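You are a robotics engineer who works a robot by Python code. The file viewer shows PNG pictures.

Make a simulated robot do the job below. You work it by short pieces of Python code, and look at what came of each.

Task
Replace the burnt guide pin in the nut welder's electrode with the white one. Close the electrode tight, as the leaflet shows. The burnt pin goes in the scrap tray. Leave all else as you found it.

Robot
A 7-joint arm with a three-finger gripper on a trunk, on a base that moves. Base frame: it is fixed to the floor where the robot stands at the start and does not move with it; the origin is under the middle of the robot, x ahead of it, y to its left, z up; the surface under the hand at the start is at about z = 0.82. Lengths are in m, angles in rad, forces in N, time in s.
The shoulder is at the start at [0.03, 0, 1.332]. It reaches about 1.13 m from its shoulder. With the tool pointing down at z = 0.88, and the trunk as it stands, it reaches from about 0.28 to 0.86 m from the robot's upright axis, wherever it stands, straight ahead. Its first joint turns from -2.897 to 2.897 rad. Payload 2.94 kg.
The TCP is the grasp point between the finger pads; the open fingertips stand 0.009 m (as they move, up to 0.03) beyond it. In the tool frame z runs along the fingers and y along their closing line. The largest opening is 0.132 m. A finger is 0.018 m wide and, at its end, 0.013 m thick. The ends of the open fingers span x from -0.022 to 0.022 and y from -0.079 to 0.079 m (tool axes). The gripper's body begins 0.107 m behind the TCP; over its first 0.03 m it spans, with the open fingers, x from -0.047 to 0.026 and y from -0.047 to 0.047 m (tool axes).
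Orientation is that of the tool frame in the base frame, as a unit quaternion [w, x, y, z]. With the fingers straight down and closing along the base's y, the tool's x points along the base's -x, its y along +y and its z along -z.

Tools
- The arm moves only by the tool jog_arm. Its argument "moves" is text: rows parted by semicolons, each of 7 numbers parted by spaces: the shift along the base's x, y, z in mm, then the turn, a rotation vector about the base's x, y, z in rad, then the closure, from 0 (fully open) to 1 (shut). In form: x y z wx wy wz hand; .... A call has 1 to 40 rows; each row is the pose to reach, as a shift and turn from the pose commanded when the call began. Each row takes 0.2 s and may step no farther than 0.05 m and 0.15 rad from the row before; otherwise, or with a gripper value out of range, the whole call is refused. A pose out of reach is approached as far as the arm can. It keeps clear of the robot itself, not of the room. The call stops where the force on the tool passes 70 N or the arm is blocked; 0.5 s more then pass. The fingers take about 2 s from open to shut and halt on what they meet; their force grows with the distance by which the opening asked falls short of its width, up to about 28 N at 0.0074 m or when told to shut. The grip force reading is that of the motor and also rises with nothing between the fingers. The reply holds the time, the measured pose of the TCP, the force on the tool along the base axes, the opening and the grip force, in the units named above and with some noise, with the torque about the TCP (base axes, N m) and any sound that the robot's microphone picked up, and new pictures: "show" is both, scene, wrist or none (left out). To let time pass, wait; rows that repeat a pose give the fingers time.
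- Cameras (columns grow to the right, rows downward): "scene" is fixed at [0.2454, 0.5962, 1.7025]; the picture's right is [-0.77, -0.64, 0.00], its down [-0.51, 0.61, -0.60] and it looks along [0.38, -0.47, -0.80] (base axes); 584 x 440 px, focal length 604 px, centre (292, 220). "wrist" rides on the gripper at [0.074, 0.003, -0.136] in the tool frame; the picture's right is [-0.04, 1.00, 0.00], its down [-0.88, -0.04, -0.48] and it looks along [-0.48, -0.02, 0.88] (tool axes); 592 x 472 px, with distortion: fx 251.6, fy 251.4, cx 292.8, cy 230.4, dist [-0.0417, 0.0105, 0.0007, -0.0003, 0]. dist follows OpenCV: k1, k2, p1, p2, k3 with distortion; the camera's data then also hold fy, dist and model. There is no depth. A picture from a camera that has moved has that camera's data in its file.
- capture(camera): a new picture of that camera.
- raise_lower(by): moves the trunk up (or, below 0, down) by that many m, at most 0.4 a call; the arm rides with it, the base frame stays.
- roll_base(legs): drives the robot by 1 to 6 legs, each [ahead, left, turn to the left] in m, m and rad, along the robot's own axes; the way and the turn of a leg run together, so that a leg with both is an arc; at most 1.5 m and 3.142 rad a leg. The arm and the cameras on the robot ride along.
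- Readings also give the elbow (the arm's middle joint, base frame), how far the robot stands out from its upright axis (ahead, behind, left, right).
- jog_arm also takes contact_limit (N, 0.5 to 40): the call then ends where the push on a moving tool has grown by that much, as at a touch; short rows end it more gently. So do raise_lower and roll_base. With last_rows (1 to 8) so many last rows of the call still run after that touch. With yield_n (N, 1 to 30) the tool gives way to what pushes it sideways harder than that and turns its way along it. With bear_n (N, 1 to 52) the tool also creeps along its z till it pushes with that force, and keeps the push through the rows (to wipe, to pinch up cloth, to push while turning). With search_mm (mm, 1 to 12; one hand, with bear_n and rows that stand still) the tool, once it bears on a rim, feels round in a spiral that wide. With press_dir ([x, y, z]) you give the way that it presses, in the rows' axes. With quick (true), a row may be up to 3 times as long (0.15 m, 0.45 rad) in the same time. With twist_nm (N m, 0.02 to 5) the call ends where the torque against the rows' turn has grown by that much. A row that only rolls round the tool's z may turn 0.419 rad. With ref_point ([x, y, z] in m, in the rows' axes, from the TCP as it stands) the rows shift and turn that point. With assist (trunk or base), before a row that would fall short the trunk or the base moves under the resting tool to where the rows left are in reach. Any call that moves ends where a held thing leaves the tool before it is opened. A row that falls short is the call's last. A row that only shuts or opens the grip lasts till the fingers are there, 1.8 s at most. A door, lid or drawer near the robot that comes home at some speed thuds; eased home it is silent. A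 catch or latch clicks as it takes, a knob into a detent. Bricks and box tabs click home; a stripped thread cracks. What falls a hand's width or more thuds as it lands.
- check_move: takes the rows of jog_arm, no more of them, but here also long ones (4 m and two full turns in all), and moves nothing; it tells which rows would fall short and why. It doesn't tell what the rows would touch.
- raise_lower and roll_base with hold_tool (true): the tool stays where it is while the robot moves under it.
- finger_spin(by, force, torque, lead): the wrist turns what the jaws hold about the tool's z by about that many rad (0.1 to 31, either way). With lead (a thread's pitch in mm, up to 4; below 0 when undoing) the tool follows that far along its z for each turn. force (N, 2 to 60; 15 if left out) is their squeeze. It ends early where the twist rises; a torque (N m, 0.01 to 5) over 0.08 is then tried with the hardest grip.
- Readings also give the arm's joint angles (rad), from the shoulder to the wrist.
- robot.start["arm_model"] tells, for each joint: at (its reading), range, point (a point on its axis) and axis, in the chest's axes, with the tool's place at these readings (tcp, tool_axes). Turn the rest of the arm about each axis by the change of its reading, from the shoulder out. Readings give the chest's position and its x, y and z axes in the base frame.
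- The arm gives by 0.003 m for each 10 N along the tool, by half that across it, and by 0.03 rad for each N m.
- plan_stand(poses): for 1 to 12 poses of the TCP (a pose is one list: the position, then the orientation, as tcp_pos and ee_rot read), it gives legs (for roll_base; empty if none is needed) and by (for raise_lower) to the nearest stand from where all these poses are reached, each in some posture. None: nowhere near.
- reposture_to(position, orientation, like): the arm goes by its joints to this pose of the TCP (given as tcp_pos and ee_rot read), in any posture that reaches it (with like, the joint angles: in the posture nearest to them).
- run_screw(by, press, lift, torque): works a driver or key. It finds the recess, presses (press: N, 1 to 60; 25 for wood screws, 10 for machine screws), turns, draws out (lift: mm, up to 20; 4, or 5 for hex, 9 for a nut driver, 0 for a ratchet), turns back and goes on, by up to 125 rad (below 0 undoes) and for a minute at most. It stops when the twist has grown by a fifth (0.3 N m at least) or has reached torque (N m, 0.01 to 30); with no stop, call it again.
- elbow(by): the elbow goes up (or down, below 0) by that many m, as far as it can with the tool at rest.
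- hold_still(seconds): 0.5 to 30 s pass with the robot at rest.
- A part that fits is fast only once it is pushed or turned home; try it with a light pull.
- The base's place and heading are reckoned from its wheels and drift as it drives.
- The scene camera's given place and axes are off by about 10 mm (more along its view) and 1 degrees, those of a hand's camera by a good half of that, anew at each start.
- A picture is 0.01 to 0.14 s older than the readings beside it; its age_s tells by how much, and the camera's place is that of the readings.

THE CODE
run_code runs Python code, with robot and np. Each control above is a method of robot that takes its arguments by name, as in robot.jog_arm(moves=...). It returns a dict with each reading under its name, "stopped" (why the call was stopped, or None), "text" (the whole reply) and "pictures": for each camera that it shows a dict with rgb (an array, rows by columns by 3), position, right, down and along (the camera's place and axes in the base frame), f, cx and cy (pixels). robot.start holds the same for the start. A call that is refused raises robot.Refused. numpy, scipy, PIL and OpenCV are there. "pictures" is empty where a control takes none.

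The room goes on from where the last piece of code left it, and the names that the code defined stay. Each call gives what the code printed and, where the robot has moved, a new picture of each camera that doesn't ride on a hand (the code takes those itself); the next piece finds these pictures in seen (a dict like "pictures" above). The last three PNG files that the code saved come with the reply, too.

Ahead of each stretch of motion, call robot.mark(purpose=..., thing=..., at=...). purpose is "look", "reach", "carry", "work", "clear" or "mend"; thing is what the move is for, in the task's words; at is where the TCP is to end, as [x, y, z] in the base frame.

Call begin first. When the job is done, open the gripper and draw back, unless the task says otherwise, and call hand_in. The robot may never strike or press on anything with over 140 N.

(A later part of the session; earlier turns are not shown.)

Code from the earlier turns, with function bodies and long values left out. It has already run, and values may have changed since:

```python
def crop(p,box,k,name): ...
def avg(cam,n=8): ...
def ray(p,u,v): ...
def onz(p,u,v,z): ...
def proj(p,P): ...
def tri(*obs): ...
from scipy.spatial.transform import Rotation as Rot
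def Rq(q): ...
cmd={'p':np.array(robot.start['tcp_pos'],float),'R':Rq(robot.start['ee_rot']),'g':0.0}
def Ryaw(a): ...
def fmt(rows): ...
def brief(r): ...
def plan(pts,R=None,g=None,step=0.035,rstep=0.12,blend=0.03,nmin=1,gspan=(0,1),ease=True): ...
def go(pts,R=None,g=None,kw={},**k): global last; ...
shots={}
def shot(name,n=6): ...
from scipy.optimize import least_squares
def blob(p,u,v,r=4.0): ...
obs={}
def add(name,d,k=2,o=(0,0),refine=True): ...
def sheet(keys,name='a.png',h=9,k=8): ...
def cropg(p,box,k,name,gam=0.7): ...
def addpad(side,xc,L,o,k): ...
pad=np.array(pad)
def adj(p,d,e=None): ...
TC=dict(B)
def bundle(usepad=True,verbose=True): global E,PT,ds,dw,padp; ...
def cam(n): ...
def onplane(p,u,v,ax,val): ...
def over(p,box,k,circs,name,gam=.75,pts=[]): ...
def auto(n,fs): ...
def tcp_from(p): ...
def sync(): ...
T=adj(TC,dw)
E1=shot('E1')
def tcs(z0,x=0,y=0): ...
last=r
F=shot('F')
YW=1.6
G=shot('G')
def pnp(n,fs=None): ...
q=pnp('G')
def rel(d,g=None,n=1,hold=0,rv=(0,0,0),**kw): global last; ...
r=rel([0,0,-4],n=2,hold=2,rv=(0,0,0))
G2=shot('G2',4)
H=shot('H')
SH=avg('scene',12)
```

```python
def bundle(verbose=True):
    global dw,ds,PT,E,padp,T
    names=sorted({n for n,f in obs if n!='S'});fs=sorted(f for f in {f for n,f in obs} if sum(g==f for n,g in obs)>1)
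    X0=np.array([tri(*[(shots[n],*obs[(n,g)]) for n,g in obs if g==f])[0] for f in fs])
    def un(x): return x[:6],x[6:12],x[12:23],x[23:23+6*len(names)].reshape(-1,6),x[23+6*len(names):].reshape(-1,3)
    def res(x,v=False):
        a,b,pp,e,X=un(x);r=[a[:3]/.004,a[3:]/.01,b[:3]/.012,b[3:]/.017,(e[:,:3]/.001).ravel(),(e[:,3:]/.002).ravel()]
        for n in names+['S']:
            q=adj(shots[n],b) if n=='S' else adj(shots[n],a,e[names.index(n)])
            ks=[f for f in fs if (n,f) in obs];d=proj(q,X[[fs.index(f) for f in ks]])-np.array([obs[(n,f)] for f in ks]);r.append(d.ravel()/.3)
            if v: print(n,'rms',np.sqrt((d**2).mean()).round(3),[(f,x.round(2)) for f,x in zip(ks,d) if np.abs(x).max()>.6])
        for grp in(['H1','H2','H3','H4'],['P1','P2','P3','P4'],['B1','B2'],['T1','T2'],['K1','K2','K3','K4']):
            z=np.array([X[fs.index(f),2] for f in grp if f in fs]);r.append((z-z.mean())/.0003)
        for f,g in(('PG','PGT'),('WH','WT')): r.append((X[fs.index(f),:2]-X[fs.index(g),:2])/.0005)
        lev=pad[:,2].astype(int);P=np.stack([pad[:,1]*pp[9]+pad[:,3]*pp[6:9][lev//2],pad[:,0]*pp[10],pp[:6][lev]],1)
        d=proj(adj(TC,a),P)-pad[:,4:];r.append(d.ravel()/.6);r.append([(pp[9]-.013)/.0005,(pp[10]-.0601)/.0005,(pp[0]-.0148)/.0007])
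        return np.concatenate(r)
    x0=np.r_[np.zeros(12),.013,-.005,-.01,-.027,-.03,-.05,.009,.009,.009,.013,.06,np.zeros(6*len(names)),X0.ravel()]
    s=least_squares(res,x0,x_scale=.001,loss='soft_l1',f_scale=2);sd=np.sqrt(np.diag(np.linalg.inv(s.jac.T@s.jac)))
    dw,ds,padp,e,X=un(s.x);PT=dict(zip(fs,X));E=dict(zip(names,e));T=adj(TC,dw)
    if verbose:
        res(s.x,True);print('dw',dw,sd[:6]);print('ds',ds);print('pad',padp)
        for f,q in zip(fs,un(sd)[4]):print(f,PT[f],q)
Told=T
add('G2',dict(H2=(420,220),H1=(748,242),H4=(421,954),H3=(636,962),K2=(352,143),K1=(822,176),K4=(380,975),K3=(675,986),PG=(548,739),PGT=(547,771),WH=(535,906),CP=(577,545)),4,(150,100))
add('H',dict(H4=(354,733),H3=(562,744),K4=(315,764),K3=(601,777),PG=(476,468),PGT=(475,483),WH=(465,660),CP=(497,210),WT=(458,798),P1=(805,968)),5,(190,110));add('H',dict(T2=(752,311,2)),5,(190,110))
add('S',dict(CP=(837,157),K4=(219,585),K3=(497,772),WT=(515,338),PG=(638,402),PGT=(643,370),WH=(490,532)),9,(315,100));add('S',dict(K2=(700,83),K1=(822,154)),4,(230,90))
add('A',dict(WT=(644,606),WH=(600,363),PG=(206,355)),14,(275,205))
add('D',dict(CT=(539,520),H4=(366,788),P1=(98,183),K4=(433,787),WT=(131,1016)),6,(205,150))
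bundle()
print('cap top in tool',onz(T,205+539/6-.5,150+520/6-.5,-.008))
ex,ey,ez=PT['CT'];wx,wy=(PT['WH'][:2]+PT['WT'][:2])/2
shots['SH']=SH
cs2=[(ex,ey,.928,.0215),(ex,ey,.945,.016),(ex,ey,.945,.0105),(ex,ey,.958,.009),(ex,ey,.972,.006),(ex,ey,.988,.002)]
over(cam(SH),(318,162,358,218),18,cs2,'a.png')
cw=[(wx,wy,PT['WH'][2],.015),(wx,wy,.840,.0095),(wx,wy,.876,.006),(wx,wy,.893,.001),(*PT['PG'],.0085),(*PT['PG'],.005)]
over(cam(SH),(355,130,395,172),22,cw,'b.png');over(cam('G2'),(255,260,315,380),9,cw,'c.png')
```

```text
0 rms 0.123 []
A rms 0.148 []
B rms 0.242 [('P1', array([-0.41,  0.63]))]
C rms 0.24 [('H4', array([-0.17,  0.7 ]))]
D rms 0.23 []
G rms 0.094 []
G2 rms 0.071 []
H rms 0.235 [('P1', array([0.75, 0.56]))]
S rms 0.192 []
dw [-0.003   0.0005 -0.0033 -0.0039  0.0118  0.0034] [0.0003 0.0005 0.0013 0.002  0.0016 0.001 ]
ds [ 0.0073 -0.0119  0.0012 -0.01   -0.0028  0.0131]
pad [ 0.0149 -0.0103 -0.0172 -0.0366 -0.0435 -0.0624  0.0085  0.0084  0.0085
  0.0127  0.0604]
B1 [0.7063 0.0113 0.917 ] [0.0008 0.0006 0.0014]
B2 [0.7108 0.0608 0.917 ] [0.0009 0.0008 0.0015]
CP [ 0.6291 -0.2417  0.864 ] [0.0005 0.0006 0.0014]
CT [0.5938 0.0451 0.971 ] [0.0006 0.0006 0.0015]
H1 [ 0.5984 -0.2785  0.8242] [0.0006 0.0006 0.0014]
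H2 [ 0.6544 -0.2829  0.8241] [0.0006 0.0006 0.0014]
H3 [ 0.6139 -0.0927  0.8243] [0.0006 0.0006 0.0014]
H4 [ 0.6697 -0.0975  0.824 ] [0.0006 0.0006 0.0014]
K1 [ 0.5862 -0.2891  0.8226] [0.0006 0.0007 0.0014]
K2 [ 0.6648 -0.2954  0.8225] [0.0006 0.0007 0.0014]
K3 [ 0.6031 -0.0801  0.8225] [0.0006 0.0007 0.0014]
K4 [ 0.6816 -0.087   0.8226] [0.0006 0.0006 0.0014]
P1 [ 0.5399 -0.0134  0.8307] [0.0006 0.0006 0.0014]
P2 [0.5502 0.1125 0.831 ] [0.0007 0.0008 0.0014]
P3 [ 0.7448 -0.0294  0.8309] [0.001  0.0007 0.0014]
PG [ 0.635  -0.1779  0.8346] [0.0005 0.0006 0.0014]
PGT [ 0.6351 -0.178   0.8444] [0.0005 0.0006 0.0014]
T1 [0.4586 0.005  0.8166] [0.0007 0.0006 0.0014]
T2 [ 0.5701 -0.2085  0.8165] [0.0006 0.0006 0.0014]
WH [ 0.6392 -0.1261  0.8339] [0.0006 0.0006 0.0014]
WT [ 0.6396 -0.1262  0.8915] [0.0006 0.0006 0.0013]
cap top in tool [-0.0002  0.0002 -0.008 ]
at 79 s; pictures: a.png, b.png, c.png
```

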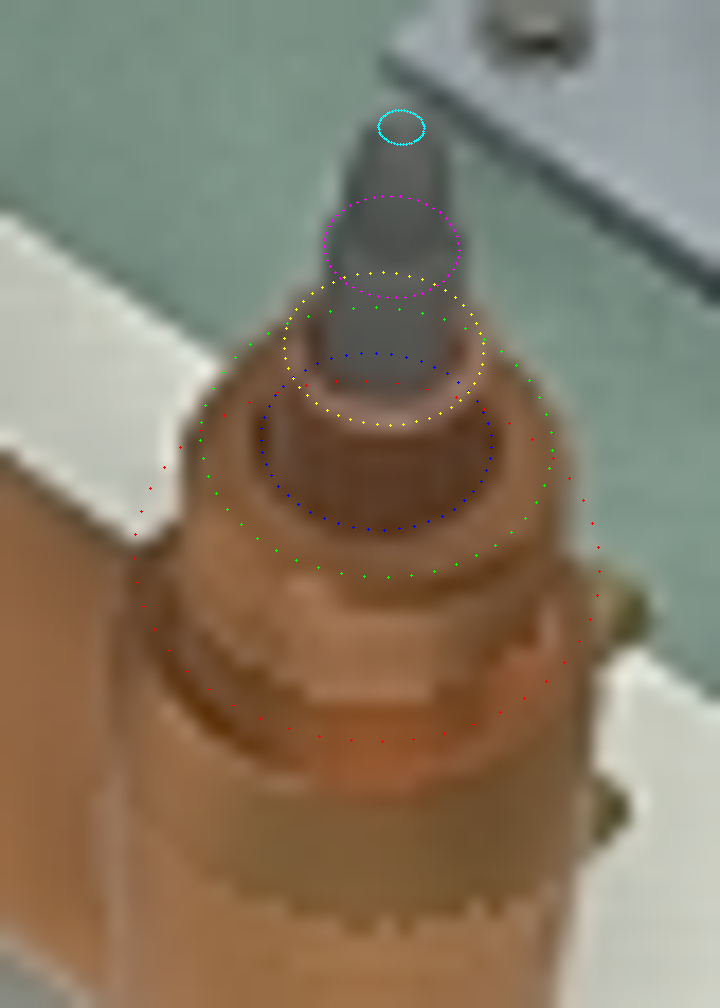

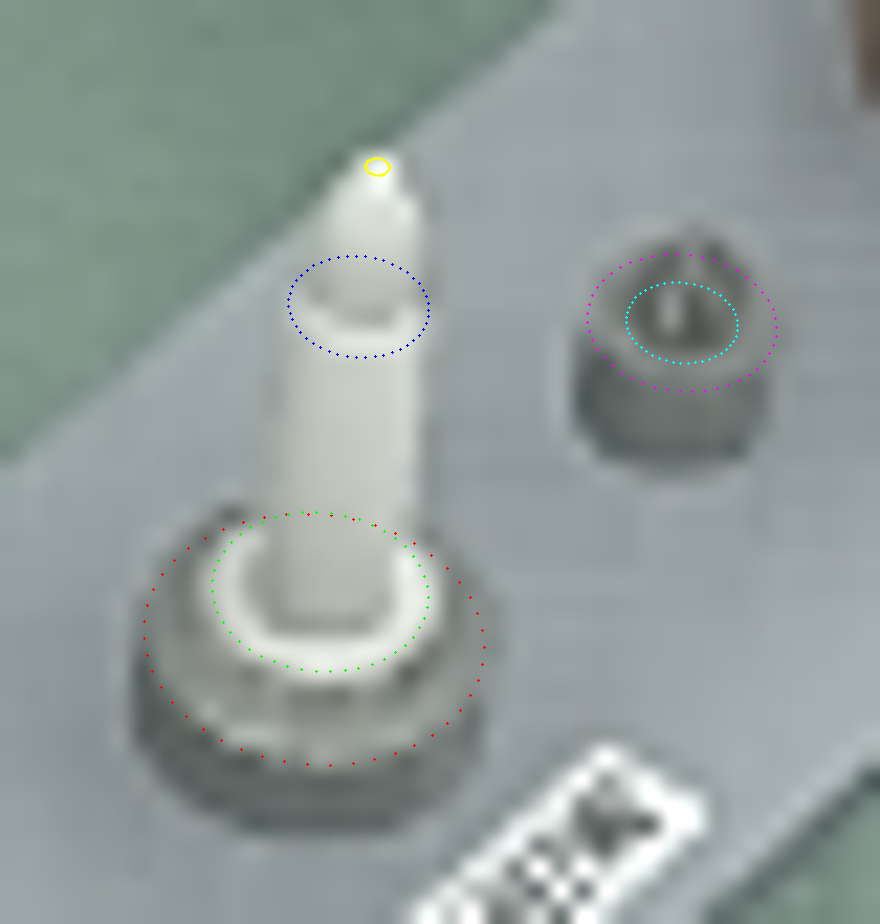

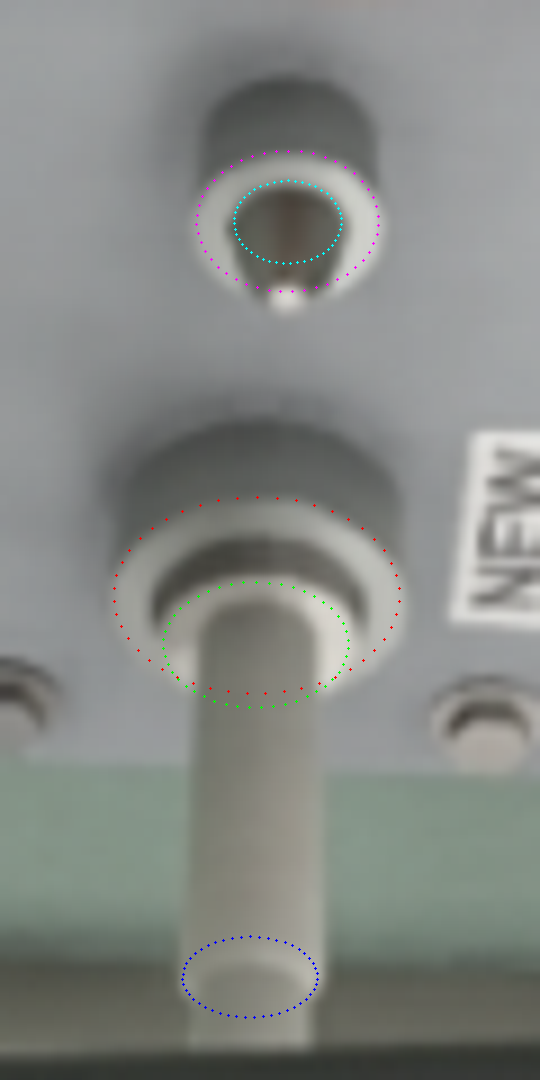

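```python
def Cm(p): return np.stack([p['right'],p['down'],p['along']],1)
def toolpose(q):
    R=Cm(q)@Cm(T).T;return q['position']-R@T['position'],Rot.from_matrix(R)
for n in E:
    t,R=toolpose(cam(n));print(n,t,'read',shots[n]['tcp'],'d',((t-shots[n]['tcp'])*1000).round(1),'dcam',((t-tcp_from(shots[n])[0])*1000).round(1),'z axis',R.apply([0,0,1]))
for n,f in(('D','CT'),('G2','CP')):
    t,R=toolpose(cam(n));print(n,R.inv().apply(PT[f]-t))
over(cam(E1),(0,0,592,472),2,[],'a.png',pts=list(PT.values()))
over(cam(F),(0,0,592,472),2,[],'b.png',pts=list(PT.values()))
```

```text
0 [ 0.4134 -0.3378  1.1186] read [ 0.4116 -0.3381  1.1201] d [ 1.8  0.3 -1.5] dcam [1.1 0.3 0.1] z axis [ 0.0032 -0.0006 -1.    ]
A [ 0.4892 -0.1684  1.1022] read [ 0.4892 -0.1687  1.1022] d [-0.   0.3 -0. ] dcam [ 1.1  0.  -0.4] z axis [ 0.0025 -0.0001 -1.    ]
B [0.5694 0.0012 1.0772] read [0.5691 0.0005 1.0764] d [0.3 0.7 0.8] dcam [ 0.   0.4 -0.5] z axis [ 0.0005 -0.0023 -1.    ]
C [0.5911 0.0469 1.022 ] read [0.5922 0.0462 1.0218] d [-1.1  0.7  0.2] dcam [-0.3  1.1  0.4] z axis [-0.0025 -0.0056 -1.    ]
D [0.5934 0.0453 0.9634] read [0.5942 0.0431 0.962 ] d [-0.8  2.2  1.4] dcam [-0.7 -0.3  0.3] z axis [-0.001  -0.0001 -1.    ]
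G [ 0.6291 -0.2431  0.8598] read [ 0.628  -0.2427  0.86  ] d [ 1.1 -0.4 -0.2] dcam [-0.1 -1.2 -0.7] z axis [-0.0094 -0.0008 -1.    ]
G2 [ 0.6288 -0.2433  0.8592] read [ 0.6281 -0.2428  0.8598] d [ 0.7 -0.5 -0.6] dcam [-0.6  0.4  0.4] z axis [-0.0068  0.0013 -1.    ]
H [ 0.627  -0.2133  0.9658] read [ 0.6261 -0.2143  0.9657] d [0.9 1.  0.1] dcam [-0.4 -1.   0.8] z axis [-0.0063 -0.0013 -1.    ]
D [-0.0004  0.0002 -0.0077]
G2 [-0.0017 -0.0002 -0.0048]
at 79 s; pictures: a.png, b.png
```

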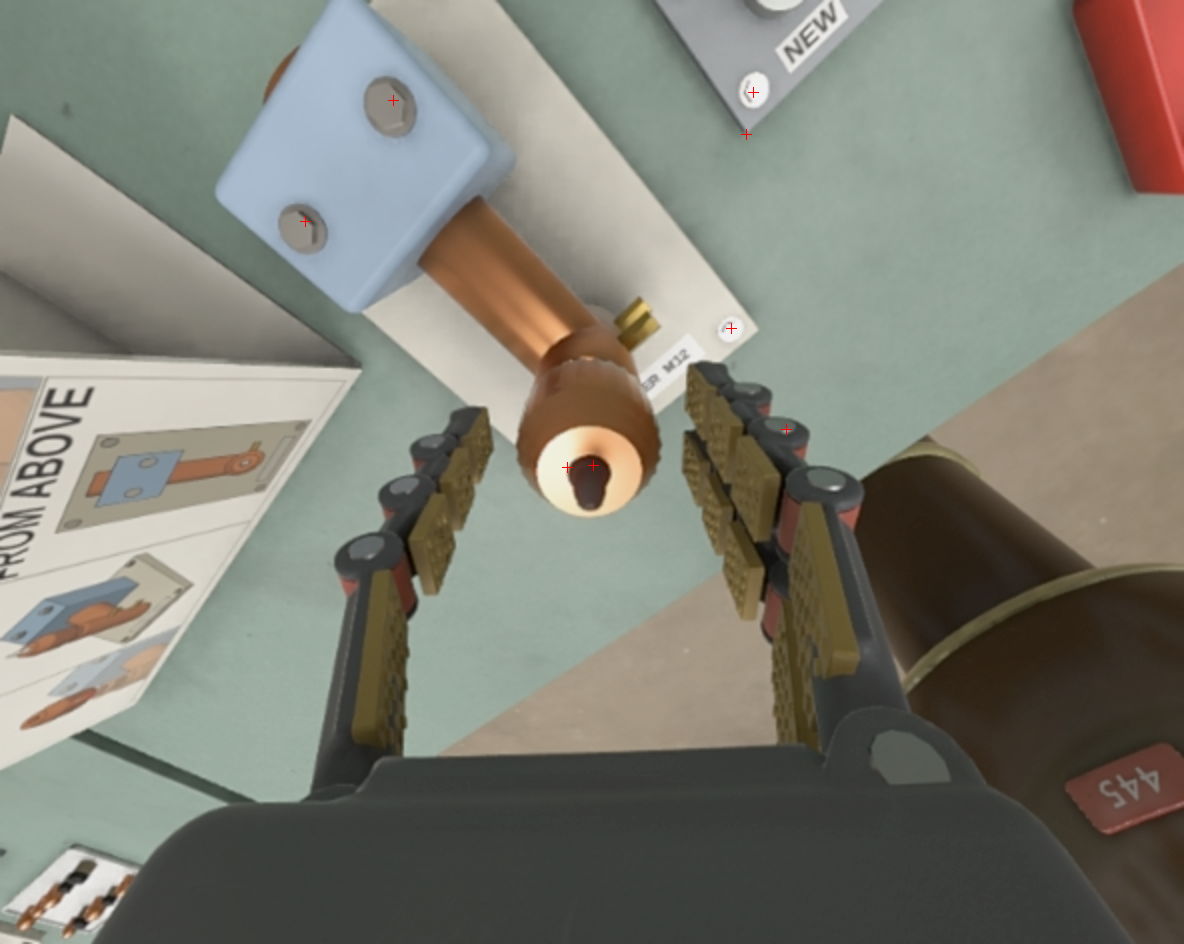

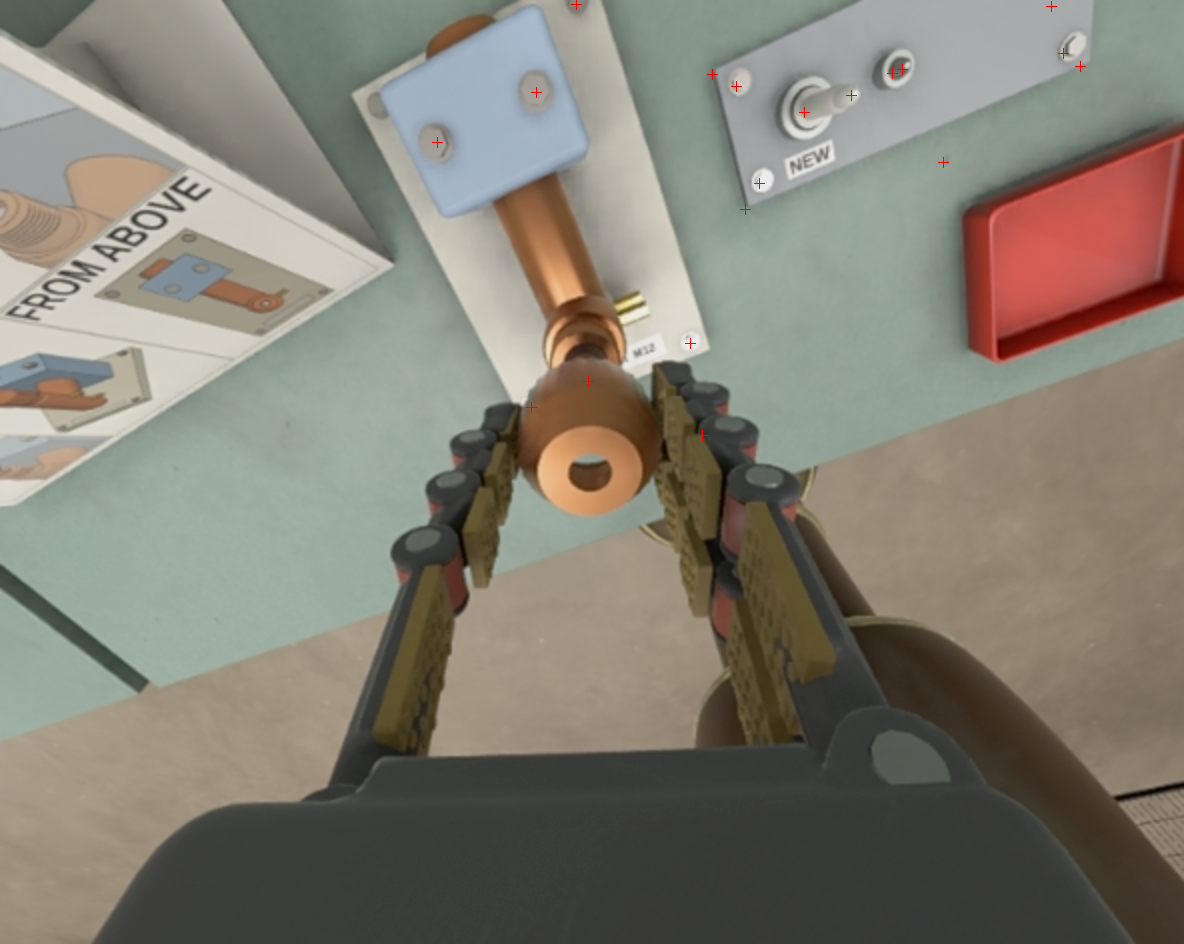

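```python
add('E1',dict(B1=(390,106,13),B2=(303,229,12),H3=(754,90),K3=(748,130),P1=(731,328)))
add('F',dict(B1=(536,91),B2=(436,144),H4=(739,81),H3=(763,180),H1=(1073,46),K4=(714,68),K3=(749,206),P1=(691,342)))
del obs[('S','CT')]
bundle()
for n in E:
    t,R=toolpose(cam(n));print(n,t,'read',shots[n]['tcp'],'d',((t-shots[n]['tcp'])*1000).round(1),'dcam',((t-tcp_from(shots[n])[0])*1000).round(1),'z axis',R.apply([0,0,1]))
for n,f in(('D','CT'),('G2','CP')):
    t,R=toolpose(cam(n));print(n,R.inv().apply(PT[f]-t))
sheet([k for k in obs if k[0] in('E1','F','H','D','G2')],h=16,k=4)
```

```text
0 rms 0.114 []
A rms 0.126 []
B rms 0.288 [('P1', array([-0.38,  0.71]))]
C rms 0.268 [('H4', array([-0.06,  0.79]))]
D rms 0.218 []
E1 rms 0.165 []
F rms 0.219 []
G rms 0.095 []
G2 rms 0.086 []
H rms 0.23 [('P1', array([0.75, 0.48]))]
S rms 0.189 []
dw [-0.0027 -0.0001 -0.0041 -0.0083  0.01    0.0036] [0.0002 0.0005 0.0013 0.0017 0.0015 0.001 ]
ds [ 0.0088 -0.0047  0.0044 -0.0022 -0.004   0.0152]
pad [ 0.0149 -0.0103 -0.0172 -0.0366 -0.0435 -0.0626  0.0085  0.0085  0.0086
  0.0128  0.0608]
B1 [0.7055 0.0117 0.9197] [0.0006 0.0005 0.0013]
B2 [0.7094 0.0612 0.9197] [0.0006 0.0006 0.0013]
CP [ 0.6294 -0.242   0.8654] [0.0005 0.0006 0.0013]
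CT [0.5937 0.0456 0.9726] [0.0006 0.0005 0.0015]
H1 [ 0.5988 -0.2787  0.8261] [0.0005 0.0006 0.0013]
H2 [ 0.6546 -0.2831  0.8261] [0.0005 0.0006 0.0013]
H3 [ 0.6143 -0.093   0.8262] [0.0004 0.0005 0.0013]
H4 [ 0.6702 -0.0976  0.8259] [0.0005 0.0005 0.0013]
K1 [ 0.5868 -0.2893  0.8246] [0.0006 0.0007 0.0013]
K2 [ 0.6649 -0.2956  0.8246] [0.0006 0.0007 0.0013]
K3 [ 0.6038 -0.0809  0.8247] [0.0005 0.0005 0.0013]
K4 [ 0.6823 -0.0872  0.8245] [0.0005 0.0005 0.0013]
P1 [ 0.5404 -0.0132  0.8321] [0.0005 0.0005 0.0013]
P2 [0.5506 0.1123 0.8324] [0.0006 0.0007 0.0014]
P3 [ 0.7456 -0.0294  0.8323] [0.0009 0.0007 0.0014]
PG [ 0.6354 -0.1781  0.8362] [0.0005 0.0006 0.0013]
PGT [ 0.6355 -0.1783  0.846 ] [0.0005 0.0006 0.0013]
T1 [0.4592 0.005  0.8178] [0.0006 0.0006 0.0013]
T2 [ 0.5706 -0.2086  0.8178] [0.0005 0.0006 0.0013]
WH [ 0.6396 -0.1263  0.8356] [0.0005 0.0005 0.0013]
WT [ 0.64   -0.1265  0.8928] [0.0005 0.0005 0.0013]
0 [ 0.413  -0.3376  1.119 ] read [ 0.4116 -0.3381  1.1201] d [ 1.4  0.5 -1.1] dcam [0.7 0.6 0.5] z axis [ 0.0026  0.0002 -1.    ]
A [ 0.4887 -0.168   1.1028] read [ 0.4892 -0.1687  1.1022] d [-0.5  0.7  0.6] dcam [0.7 0.4 0.2] z axis [ 0.0024  0.0001 -1.    ]
B [0.5692 0.002  1.0776] read [0.5691 0.0005 1.0764] d [0.1 1.5 1.2] dcam [-0.1  1.1 -0.2] z axis [ 0.0001 -0.0035 -1.    ]
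C [0.5913 0.047  1.022 ] read [0.5922 0.0462 1.0218] d [-0.9  0.8  0.2] dcam [-0.1  1.3  0.5] z axis [-0.002  -0.0049 -1.    ]
D [0.5938 0.0452 0.9635] read [0.5942 0.0431 0.962 ] d [-0.4  2.1  1.5] dcam [-0.3 -0.3  0.4] z axis [-0.      0.0007 -1.    ]
E1 [0.5943 0.0459 0.9657] read [0.594  0.0449 0.9647] d [0.3 1.  1. ] dcam [-0.  -0.6 -0.7] z axis [-0.0027  0.0039 -1.    ]
F [0.5948 0.0462 1.0446] read [0.5948 0.0442 1.0462] d [-0.   2.  -1.6] dcam [-0.3  0.1 -2. ] z axis [-0.0047 -0.0052 -1.    ]
G [ 0.6294 -0.2429  0.8601] read [ 0.628  -0.2427  0.86  ] d [ 1.4 -0.2  0.1] dcam [ 0.1 -1.  -0.4] z axis [-0.0091 -0.0007 -1.    ]
G2 [ 0.6291 -0.2431  0.8595] read [ 0.6281 -0.2428  0.8598] d [ 1.  -0.3 -0.3] dcam [-0.3  0.6  0.7] z axis [-0.0064  0.001  -1.    ]
H [ 0.6271 -0.2136  0.9661] read [ 0.6261 -0.2143  0.9657] d [1.  0.7 0.4] dcam [-0.3 -1.2  1.2] z axis [-0.0057 -0.0016 -1.    ]
D [ 0.0004  0.0001 -0.0091]
G2 [-0.0011 -0.0002 -0.0059]
at 79 s; pictures: a.png
```

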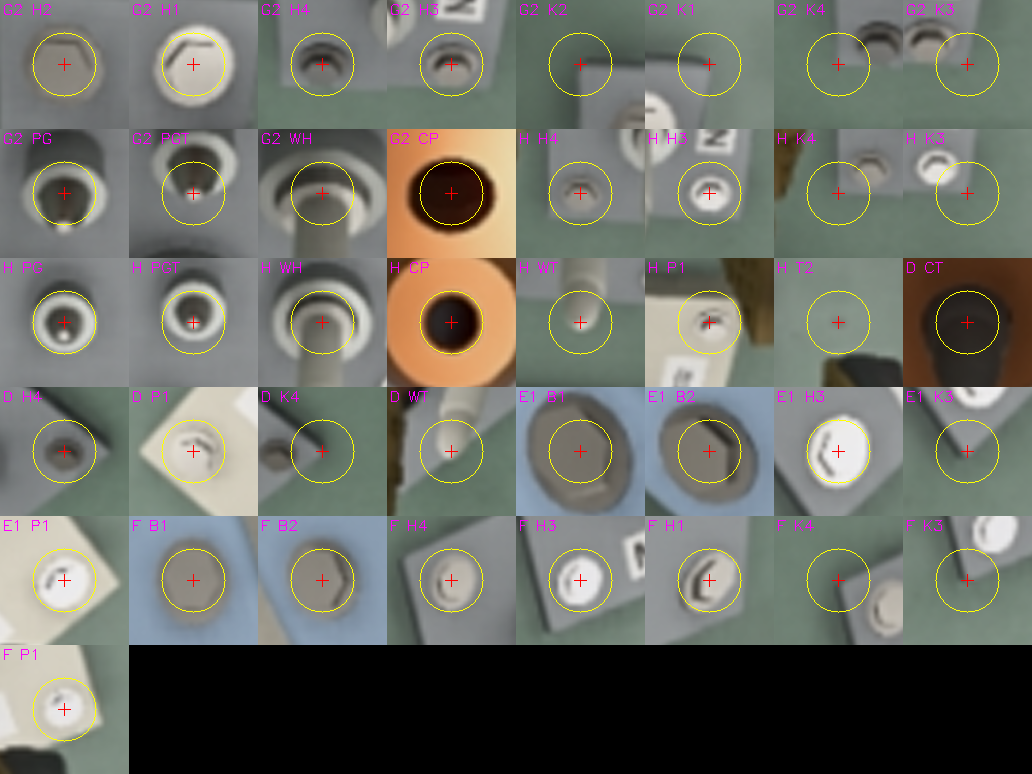

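```python
EX=np.array([0.5939,0.0455])
cmd['R']=Rot.from_rotvec([0,0.005,0])*Ryaw(YW);cmd['p']=np.array([0.6268,-0.214,0.9658])
robot.mark(purpose='reach',thing='sleeve on the burnt pin',at=[*EX,0.977])
go([[0.610,-0.07,1.045],[*EX,1.045],[*EX,1.02]],R=Ryaw(YW),g=0.74,blend=.04)
I=shot('I');print(tcp_from(I)[0])
ex,ey=EX
cs2=[(ex,ey,.926,.0215),(ex,ey,.946,.016),(ex,ey,.946,.0108),(ex,ey,.959,.009),(ex,ey,.973,.006),(ex,ey,.989,.002)]
over(cam(I),(0,0,592,472),2,[],'a.png',pts=list(PT.values()))
over(cam(I),(245,140,345,230),11,cs2,'b.png')
over(cam(SH),(318,162,358,218),18,cs2,'c.png')
```

```text
t 82.1 stop None p [0.5943, 0.043, 1.0192] rv [-0.0022  0.0022  1.609 ] F [0.1, -0.3, 0.2] M [-0.02, -0.01, 0.0] w 0.0356 ff 0.1 j7 -1.529
    joints allow a turn about the tool's z of: [4.538, -1.396]
[0.5929 0.0444 1.0196]
at 82 s; pictures: scene, a.png, b.png, c.png
```

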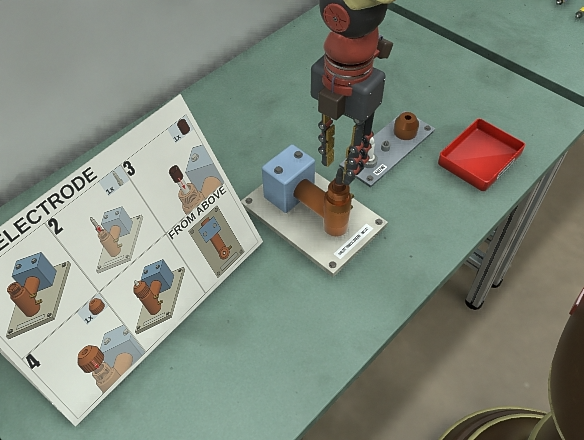

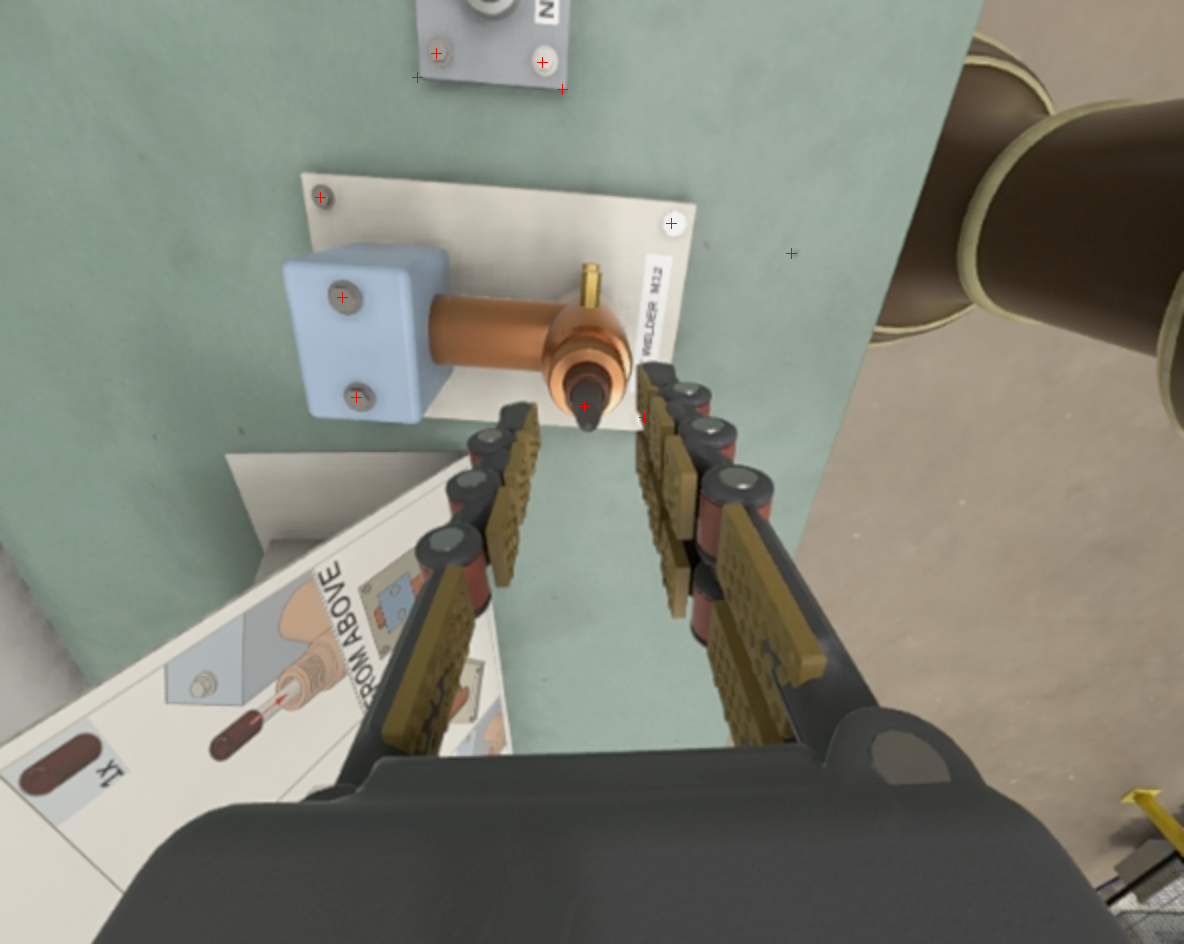

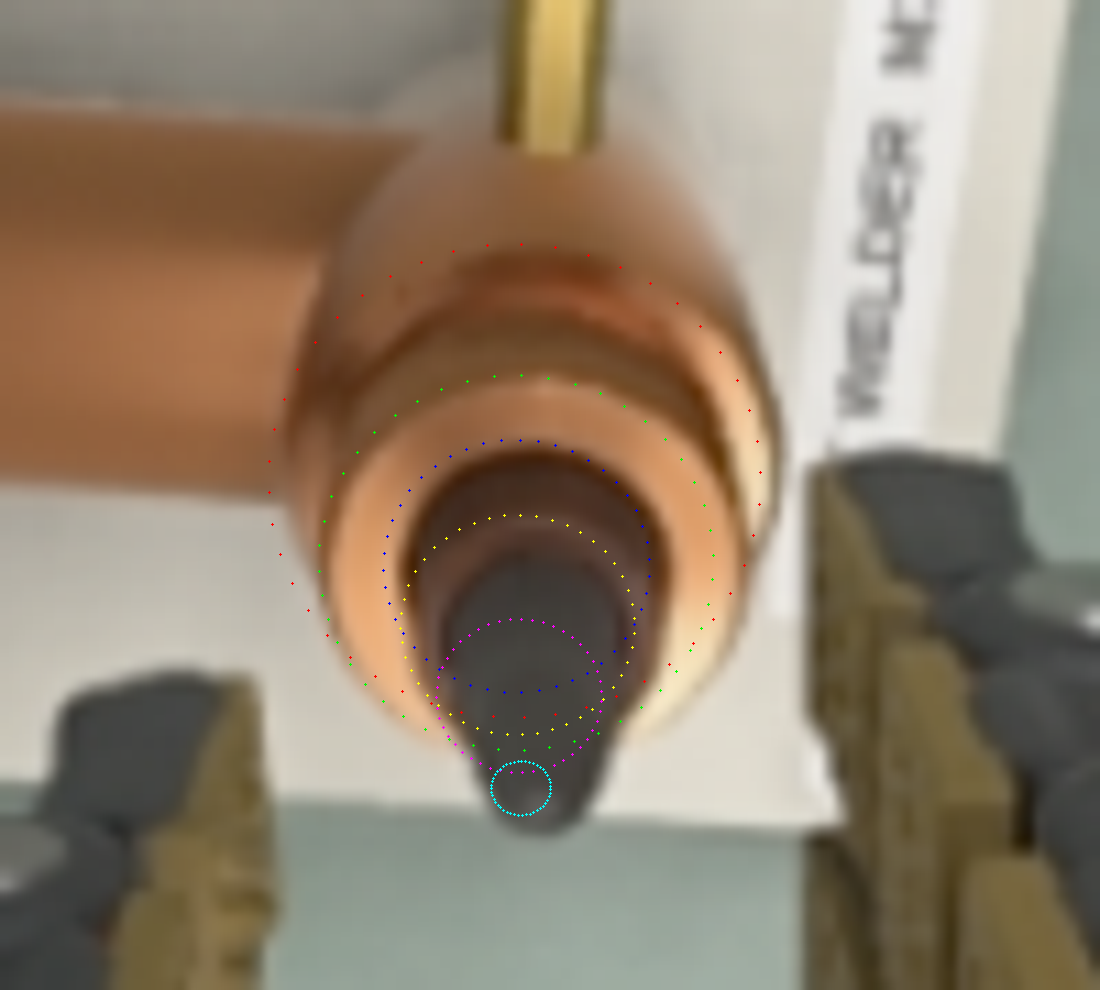

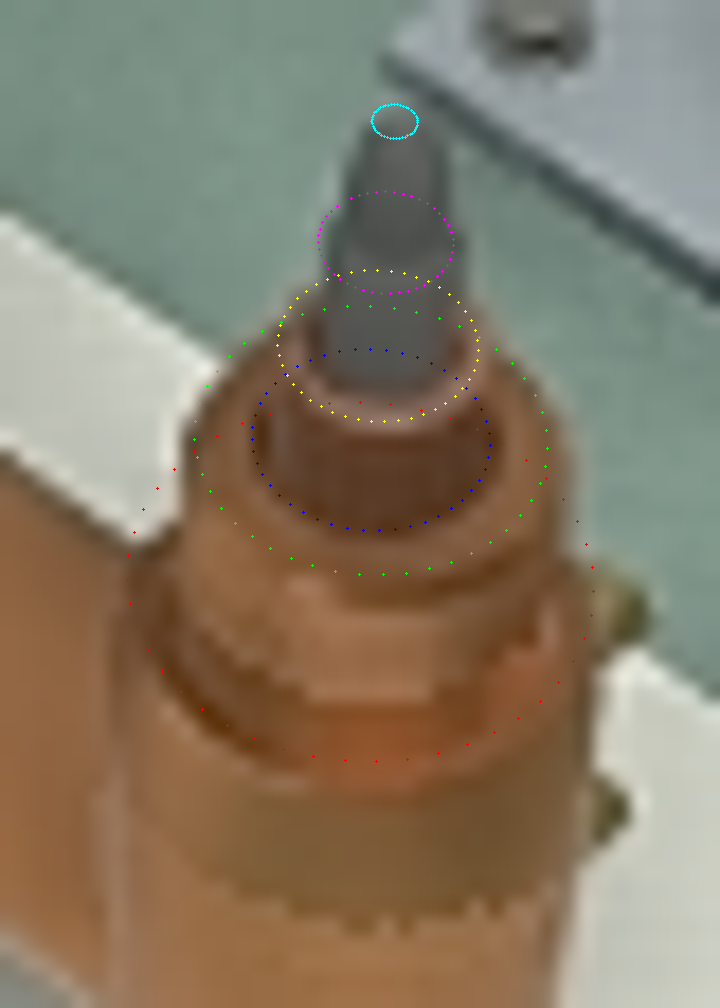

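```python
add('I',dict(B1=(345,297,8),B2=(359,396,7.5),P3=(322,196,5.5),P1=(675,223),H3=(545,61),H4=(440,52),T1=(794,253,2)))
add('I',dict(NK=(538,573)),11,(245,140));add('S',dict(NK=(378,442)),18,(318,162))
bundle(False);t,R=toolpose(cam('I'));print(t,R.apply([0,0,1]),PT['NK'],PT['CT'])
print('tips',onplane(T,245+810/11-.5,140+466/11-.5,0,.0213),onplane(T,245+255/11-.5,140+677/11-.5,0,.0085))
print('tips D',onplane(T,205+783/6-.5,150+188/6-.5,0,.0213),onplane(T,205+276/6-.5,150+314/6-.5,0,.0085))
print('tips E2',onplane(T,205+728/6-.5,150+190/6-.5,0,.0213),onplane(T,205+333/6-.5,150+314/6-.5,0,.0085))
print('tips open',onplane(T,280+473/4-.5,130+237/4-.5,0,.0213))
```

```text
[0.5941 0.0446 1.0193] [ 0.0004  0.0001 -1.    ] [0.5934 0.0457 0.9465] [0.5936 0.0455 0.9727]
tips [0.0213 0.0181 0.0285] [ 0.0085 -0.0181  0.0289]
tips D [0.0213 0.0299 0.0292] [ 0.0085 -0.0305  0.0289]
tips E2 [0.0213 0.0235 0.0293] [ 0.0085 -0.0235  0.0281]
tips open [0.0213 0.0659 0.0086]
at 82 s; pictures: none, as the robot has not moved
```

```python
cmd['p']=t.copy()
go([[0.594,0.0456,0.9765]],step=.018)
J0=shot('J0',4)
rel([0,0,0],g=0.905,hold=1)
J=shot('J')
def tc2(z0,x=0,y=0): return [(x,y,z0-.9465,.0168),(x,y,z0-.9465,.0108),(x,y,z0-.9595,.0095),(x,y,z0-.9735,.006),(x,y,z0-.9895,.002)]
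over(dict(T,rgb=J0['rgb']),(245,160,345,260),10,tc2(.9765),'a.png');over(dict(T,rgb=J['rgb']),(245,160,345,260),10,tc2(.9765),'b.png')
```

```text
t 83.4 stop None p [0.5937, 0.0453, 0.9767] rv [-0.0022  0.0022  1.609 ] F [0.5, -0.1, 0.5] M [-0.02, 0.01, 0.0] w 0.0356 ff 0.5 j7 -1.525
    joints allow a turn about the tool's z of: [4.538, -1.396]
t 84.7 stop None p [0.5948, 0.0466, 0.9758] rv [-0.0045  0.0022  1.609 ] F [-6.8, 0.3, 26.4] M [-0.15, 0.05, -0.05] w 0.033 ff 21.7 j7 -1.524
    mean force: [0.71, 0.39, 0.32]
    joints allow a turn about the tool's z of: [4.538, -1.396]
at 85 s; pictures: scene, a.png, b.png
```

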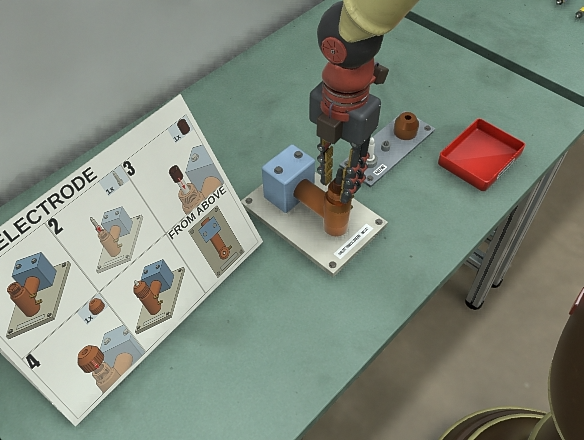

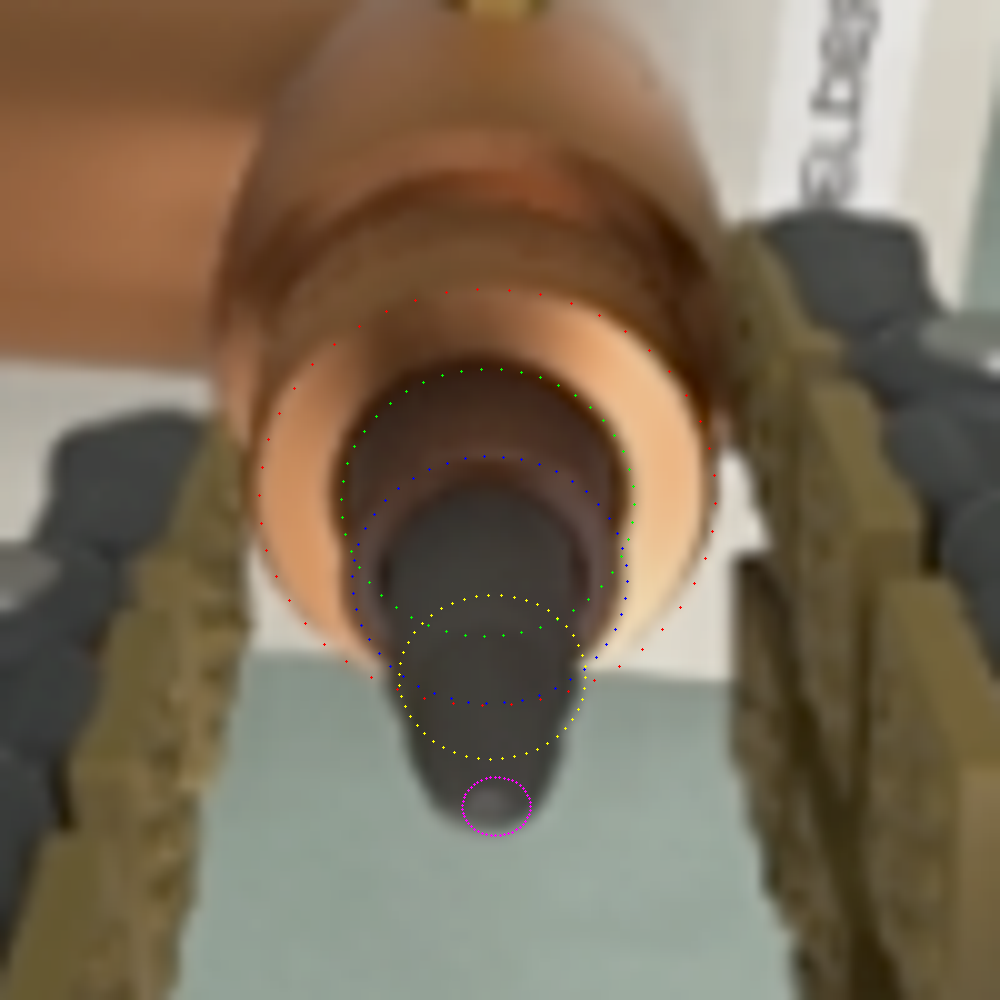

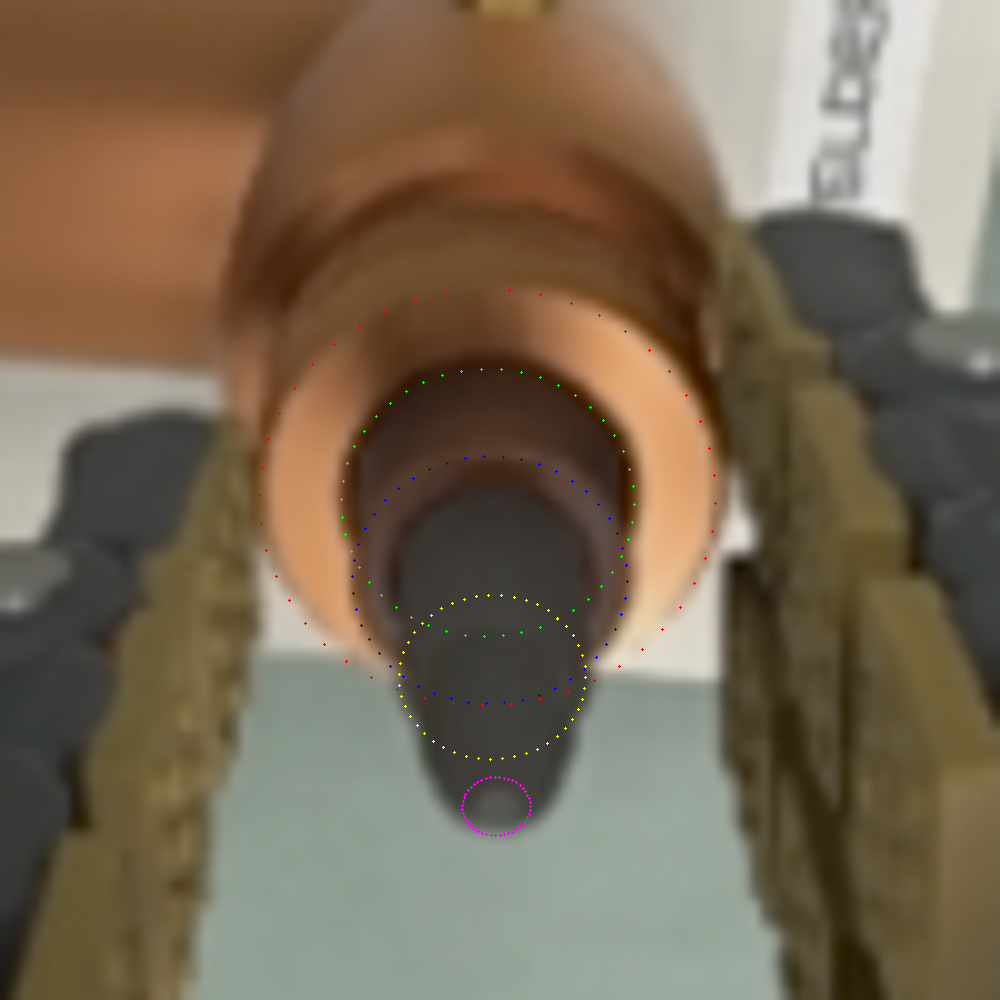

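```python
robot.mark(purpose='mend',thing='sleeve on the burnt pin',at=[0.594,0.0456,0.979])
rel([0.4,0,2.5],g=0.74,hold=1)
robot.mark(purpose='reach',thing='sleeve on the burnt pin',at=[0.594,0.0456,0.979])
rel([0,0,0],g=0.895,hold=1)
J=shot('J');over(dict(T,rgb=J['rgb']),(245,160,345,260),10,tc2(.979),'b.png')
```

```text
t 85.6 stop None p [0.5945, 0.0472, 0.9782] rv [ 0.0045 -0.      1.6076] F [0.0, 0.5, -0.5] M [0.01, 0.02, 0.03] w 0.0341 ff 0.0 j7 -1.534
    joints allow a turn about the tool's z of: [4.538, -1.396]
t 87.2 stop None p [0.5947, 0.0472, 0.9784] rv [0.0045 0.0045 1.6076] F [-0.4, -0.6, 1.5] M [-0.05, 0.03, -0.03] w 0.0191 ff 16.6 j7 -1.529
    mean force: [0.22, -0.2, 0.56]
    joints allow a turn about the tool's z of: [4.538, -1.396]
at 87 s; pictures: scene, b.png
```

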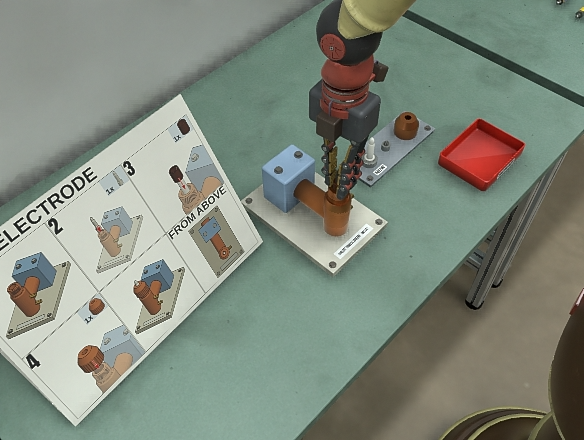

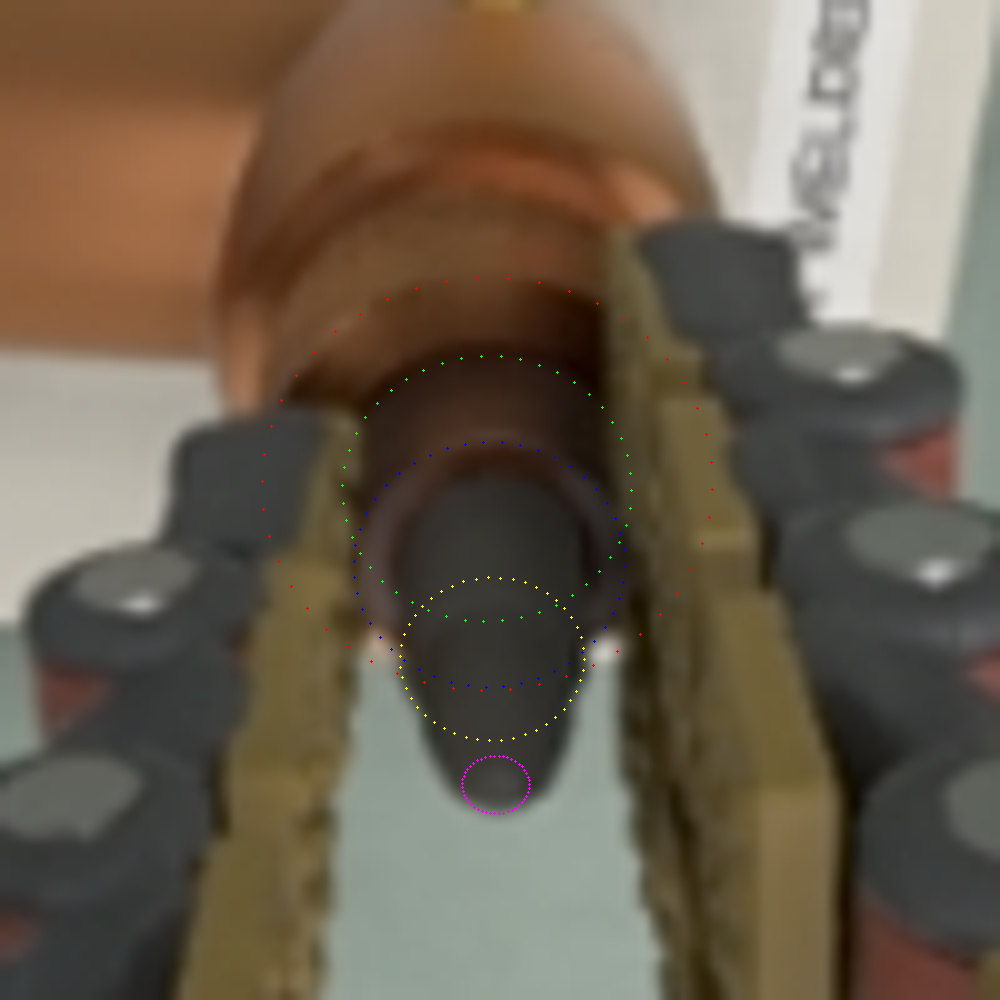

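```python
SLP=cmd['p'].copy();print(SLP)
robot.mark(purpose='carry',thing='sleeve',at=[0.6358,-0.178,0.878])
go([SLP+[0,0,0.07]],step=.012)
K=shot('K');SK=avg('scene',10)
over(dict(T,rgb=K['rgb']),(245,140,345,260),9,tc2(.979),'a.png');over(cam(SK),(310,130,370,210),13,cs2,'b.png')
```

```text
[0.5944 0.0456 0.979 ]
t 89.2 stop None p [0.5937, 0.0463, 1.0488] rv [0.0045 0.0045 1.6076] F [0.4, 0.7, -0.2] M [0.0, -0.01, -0.01] w 0.0191 ff 16.5 j7 -1.529
    joints allow a turn about the tool's z of: [4.538, -1.396]
at 89 s; pictures: scene, a.png, b.png
```

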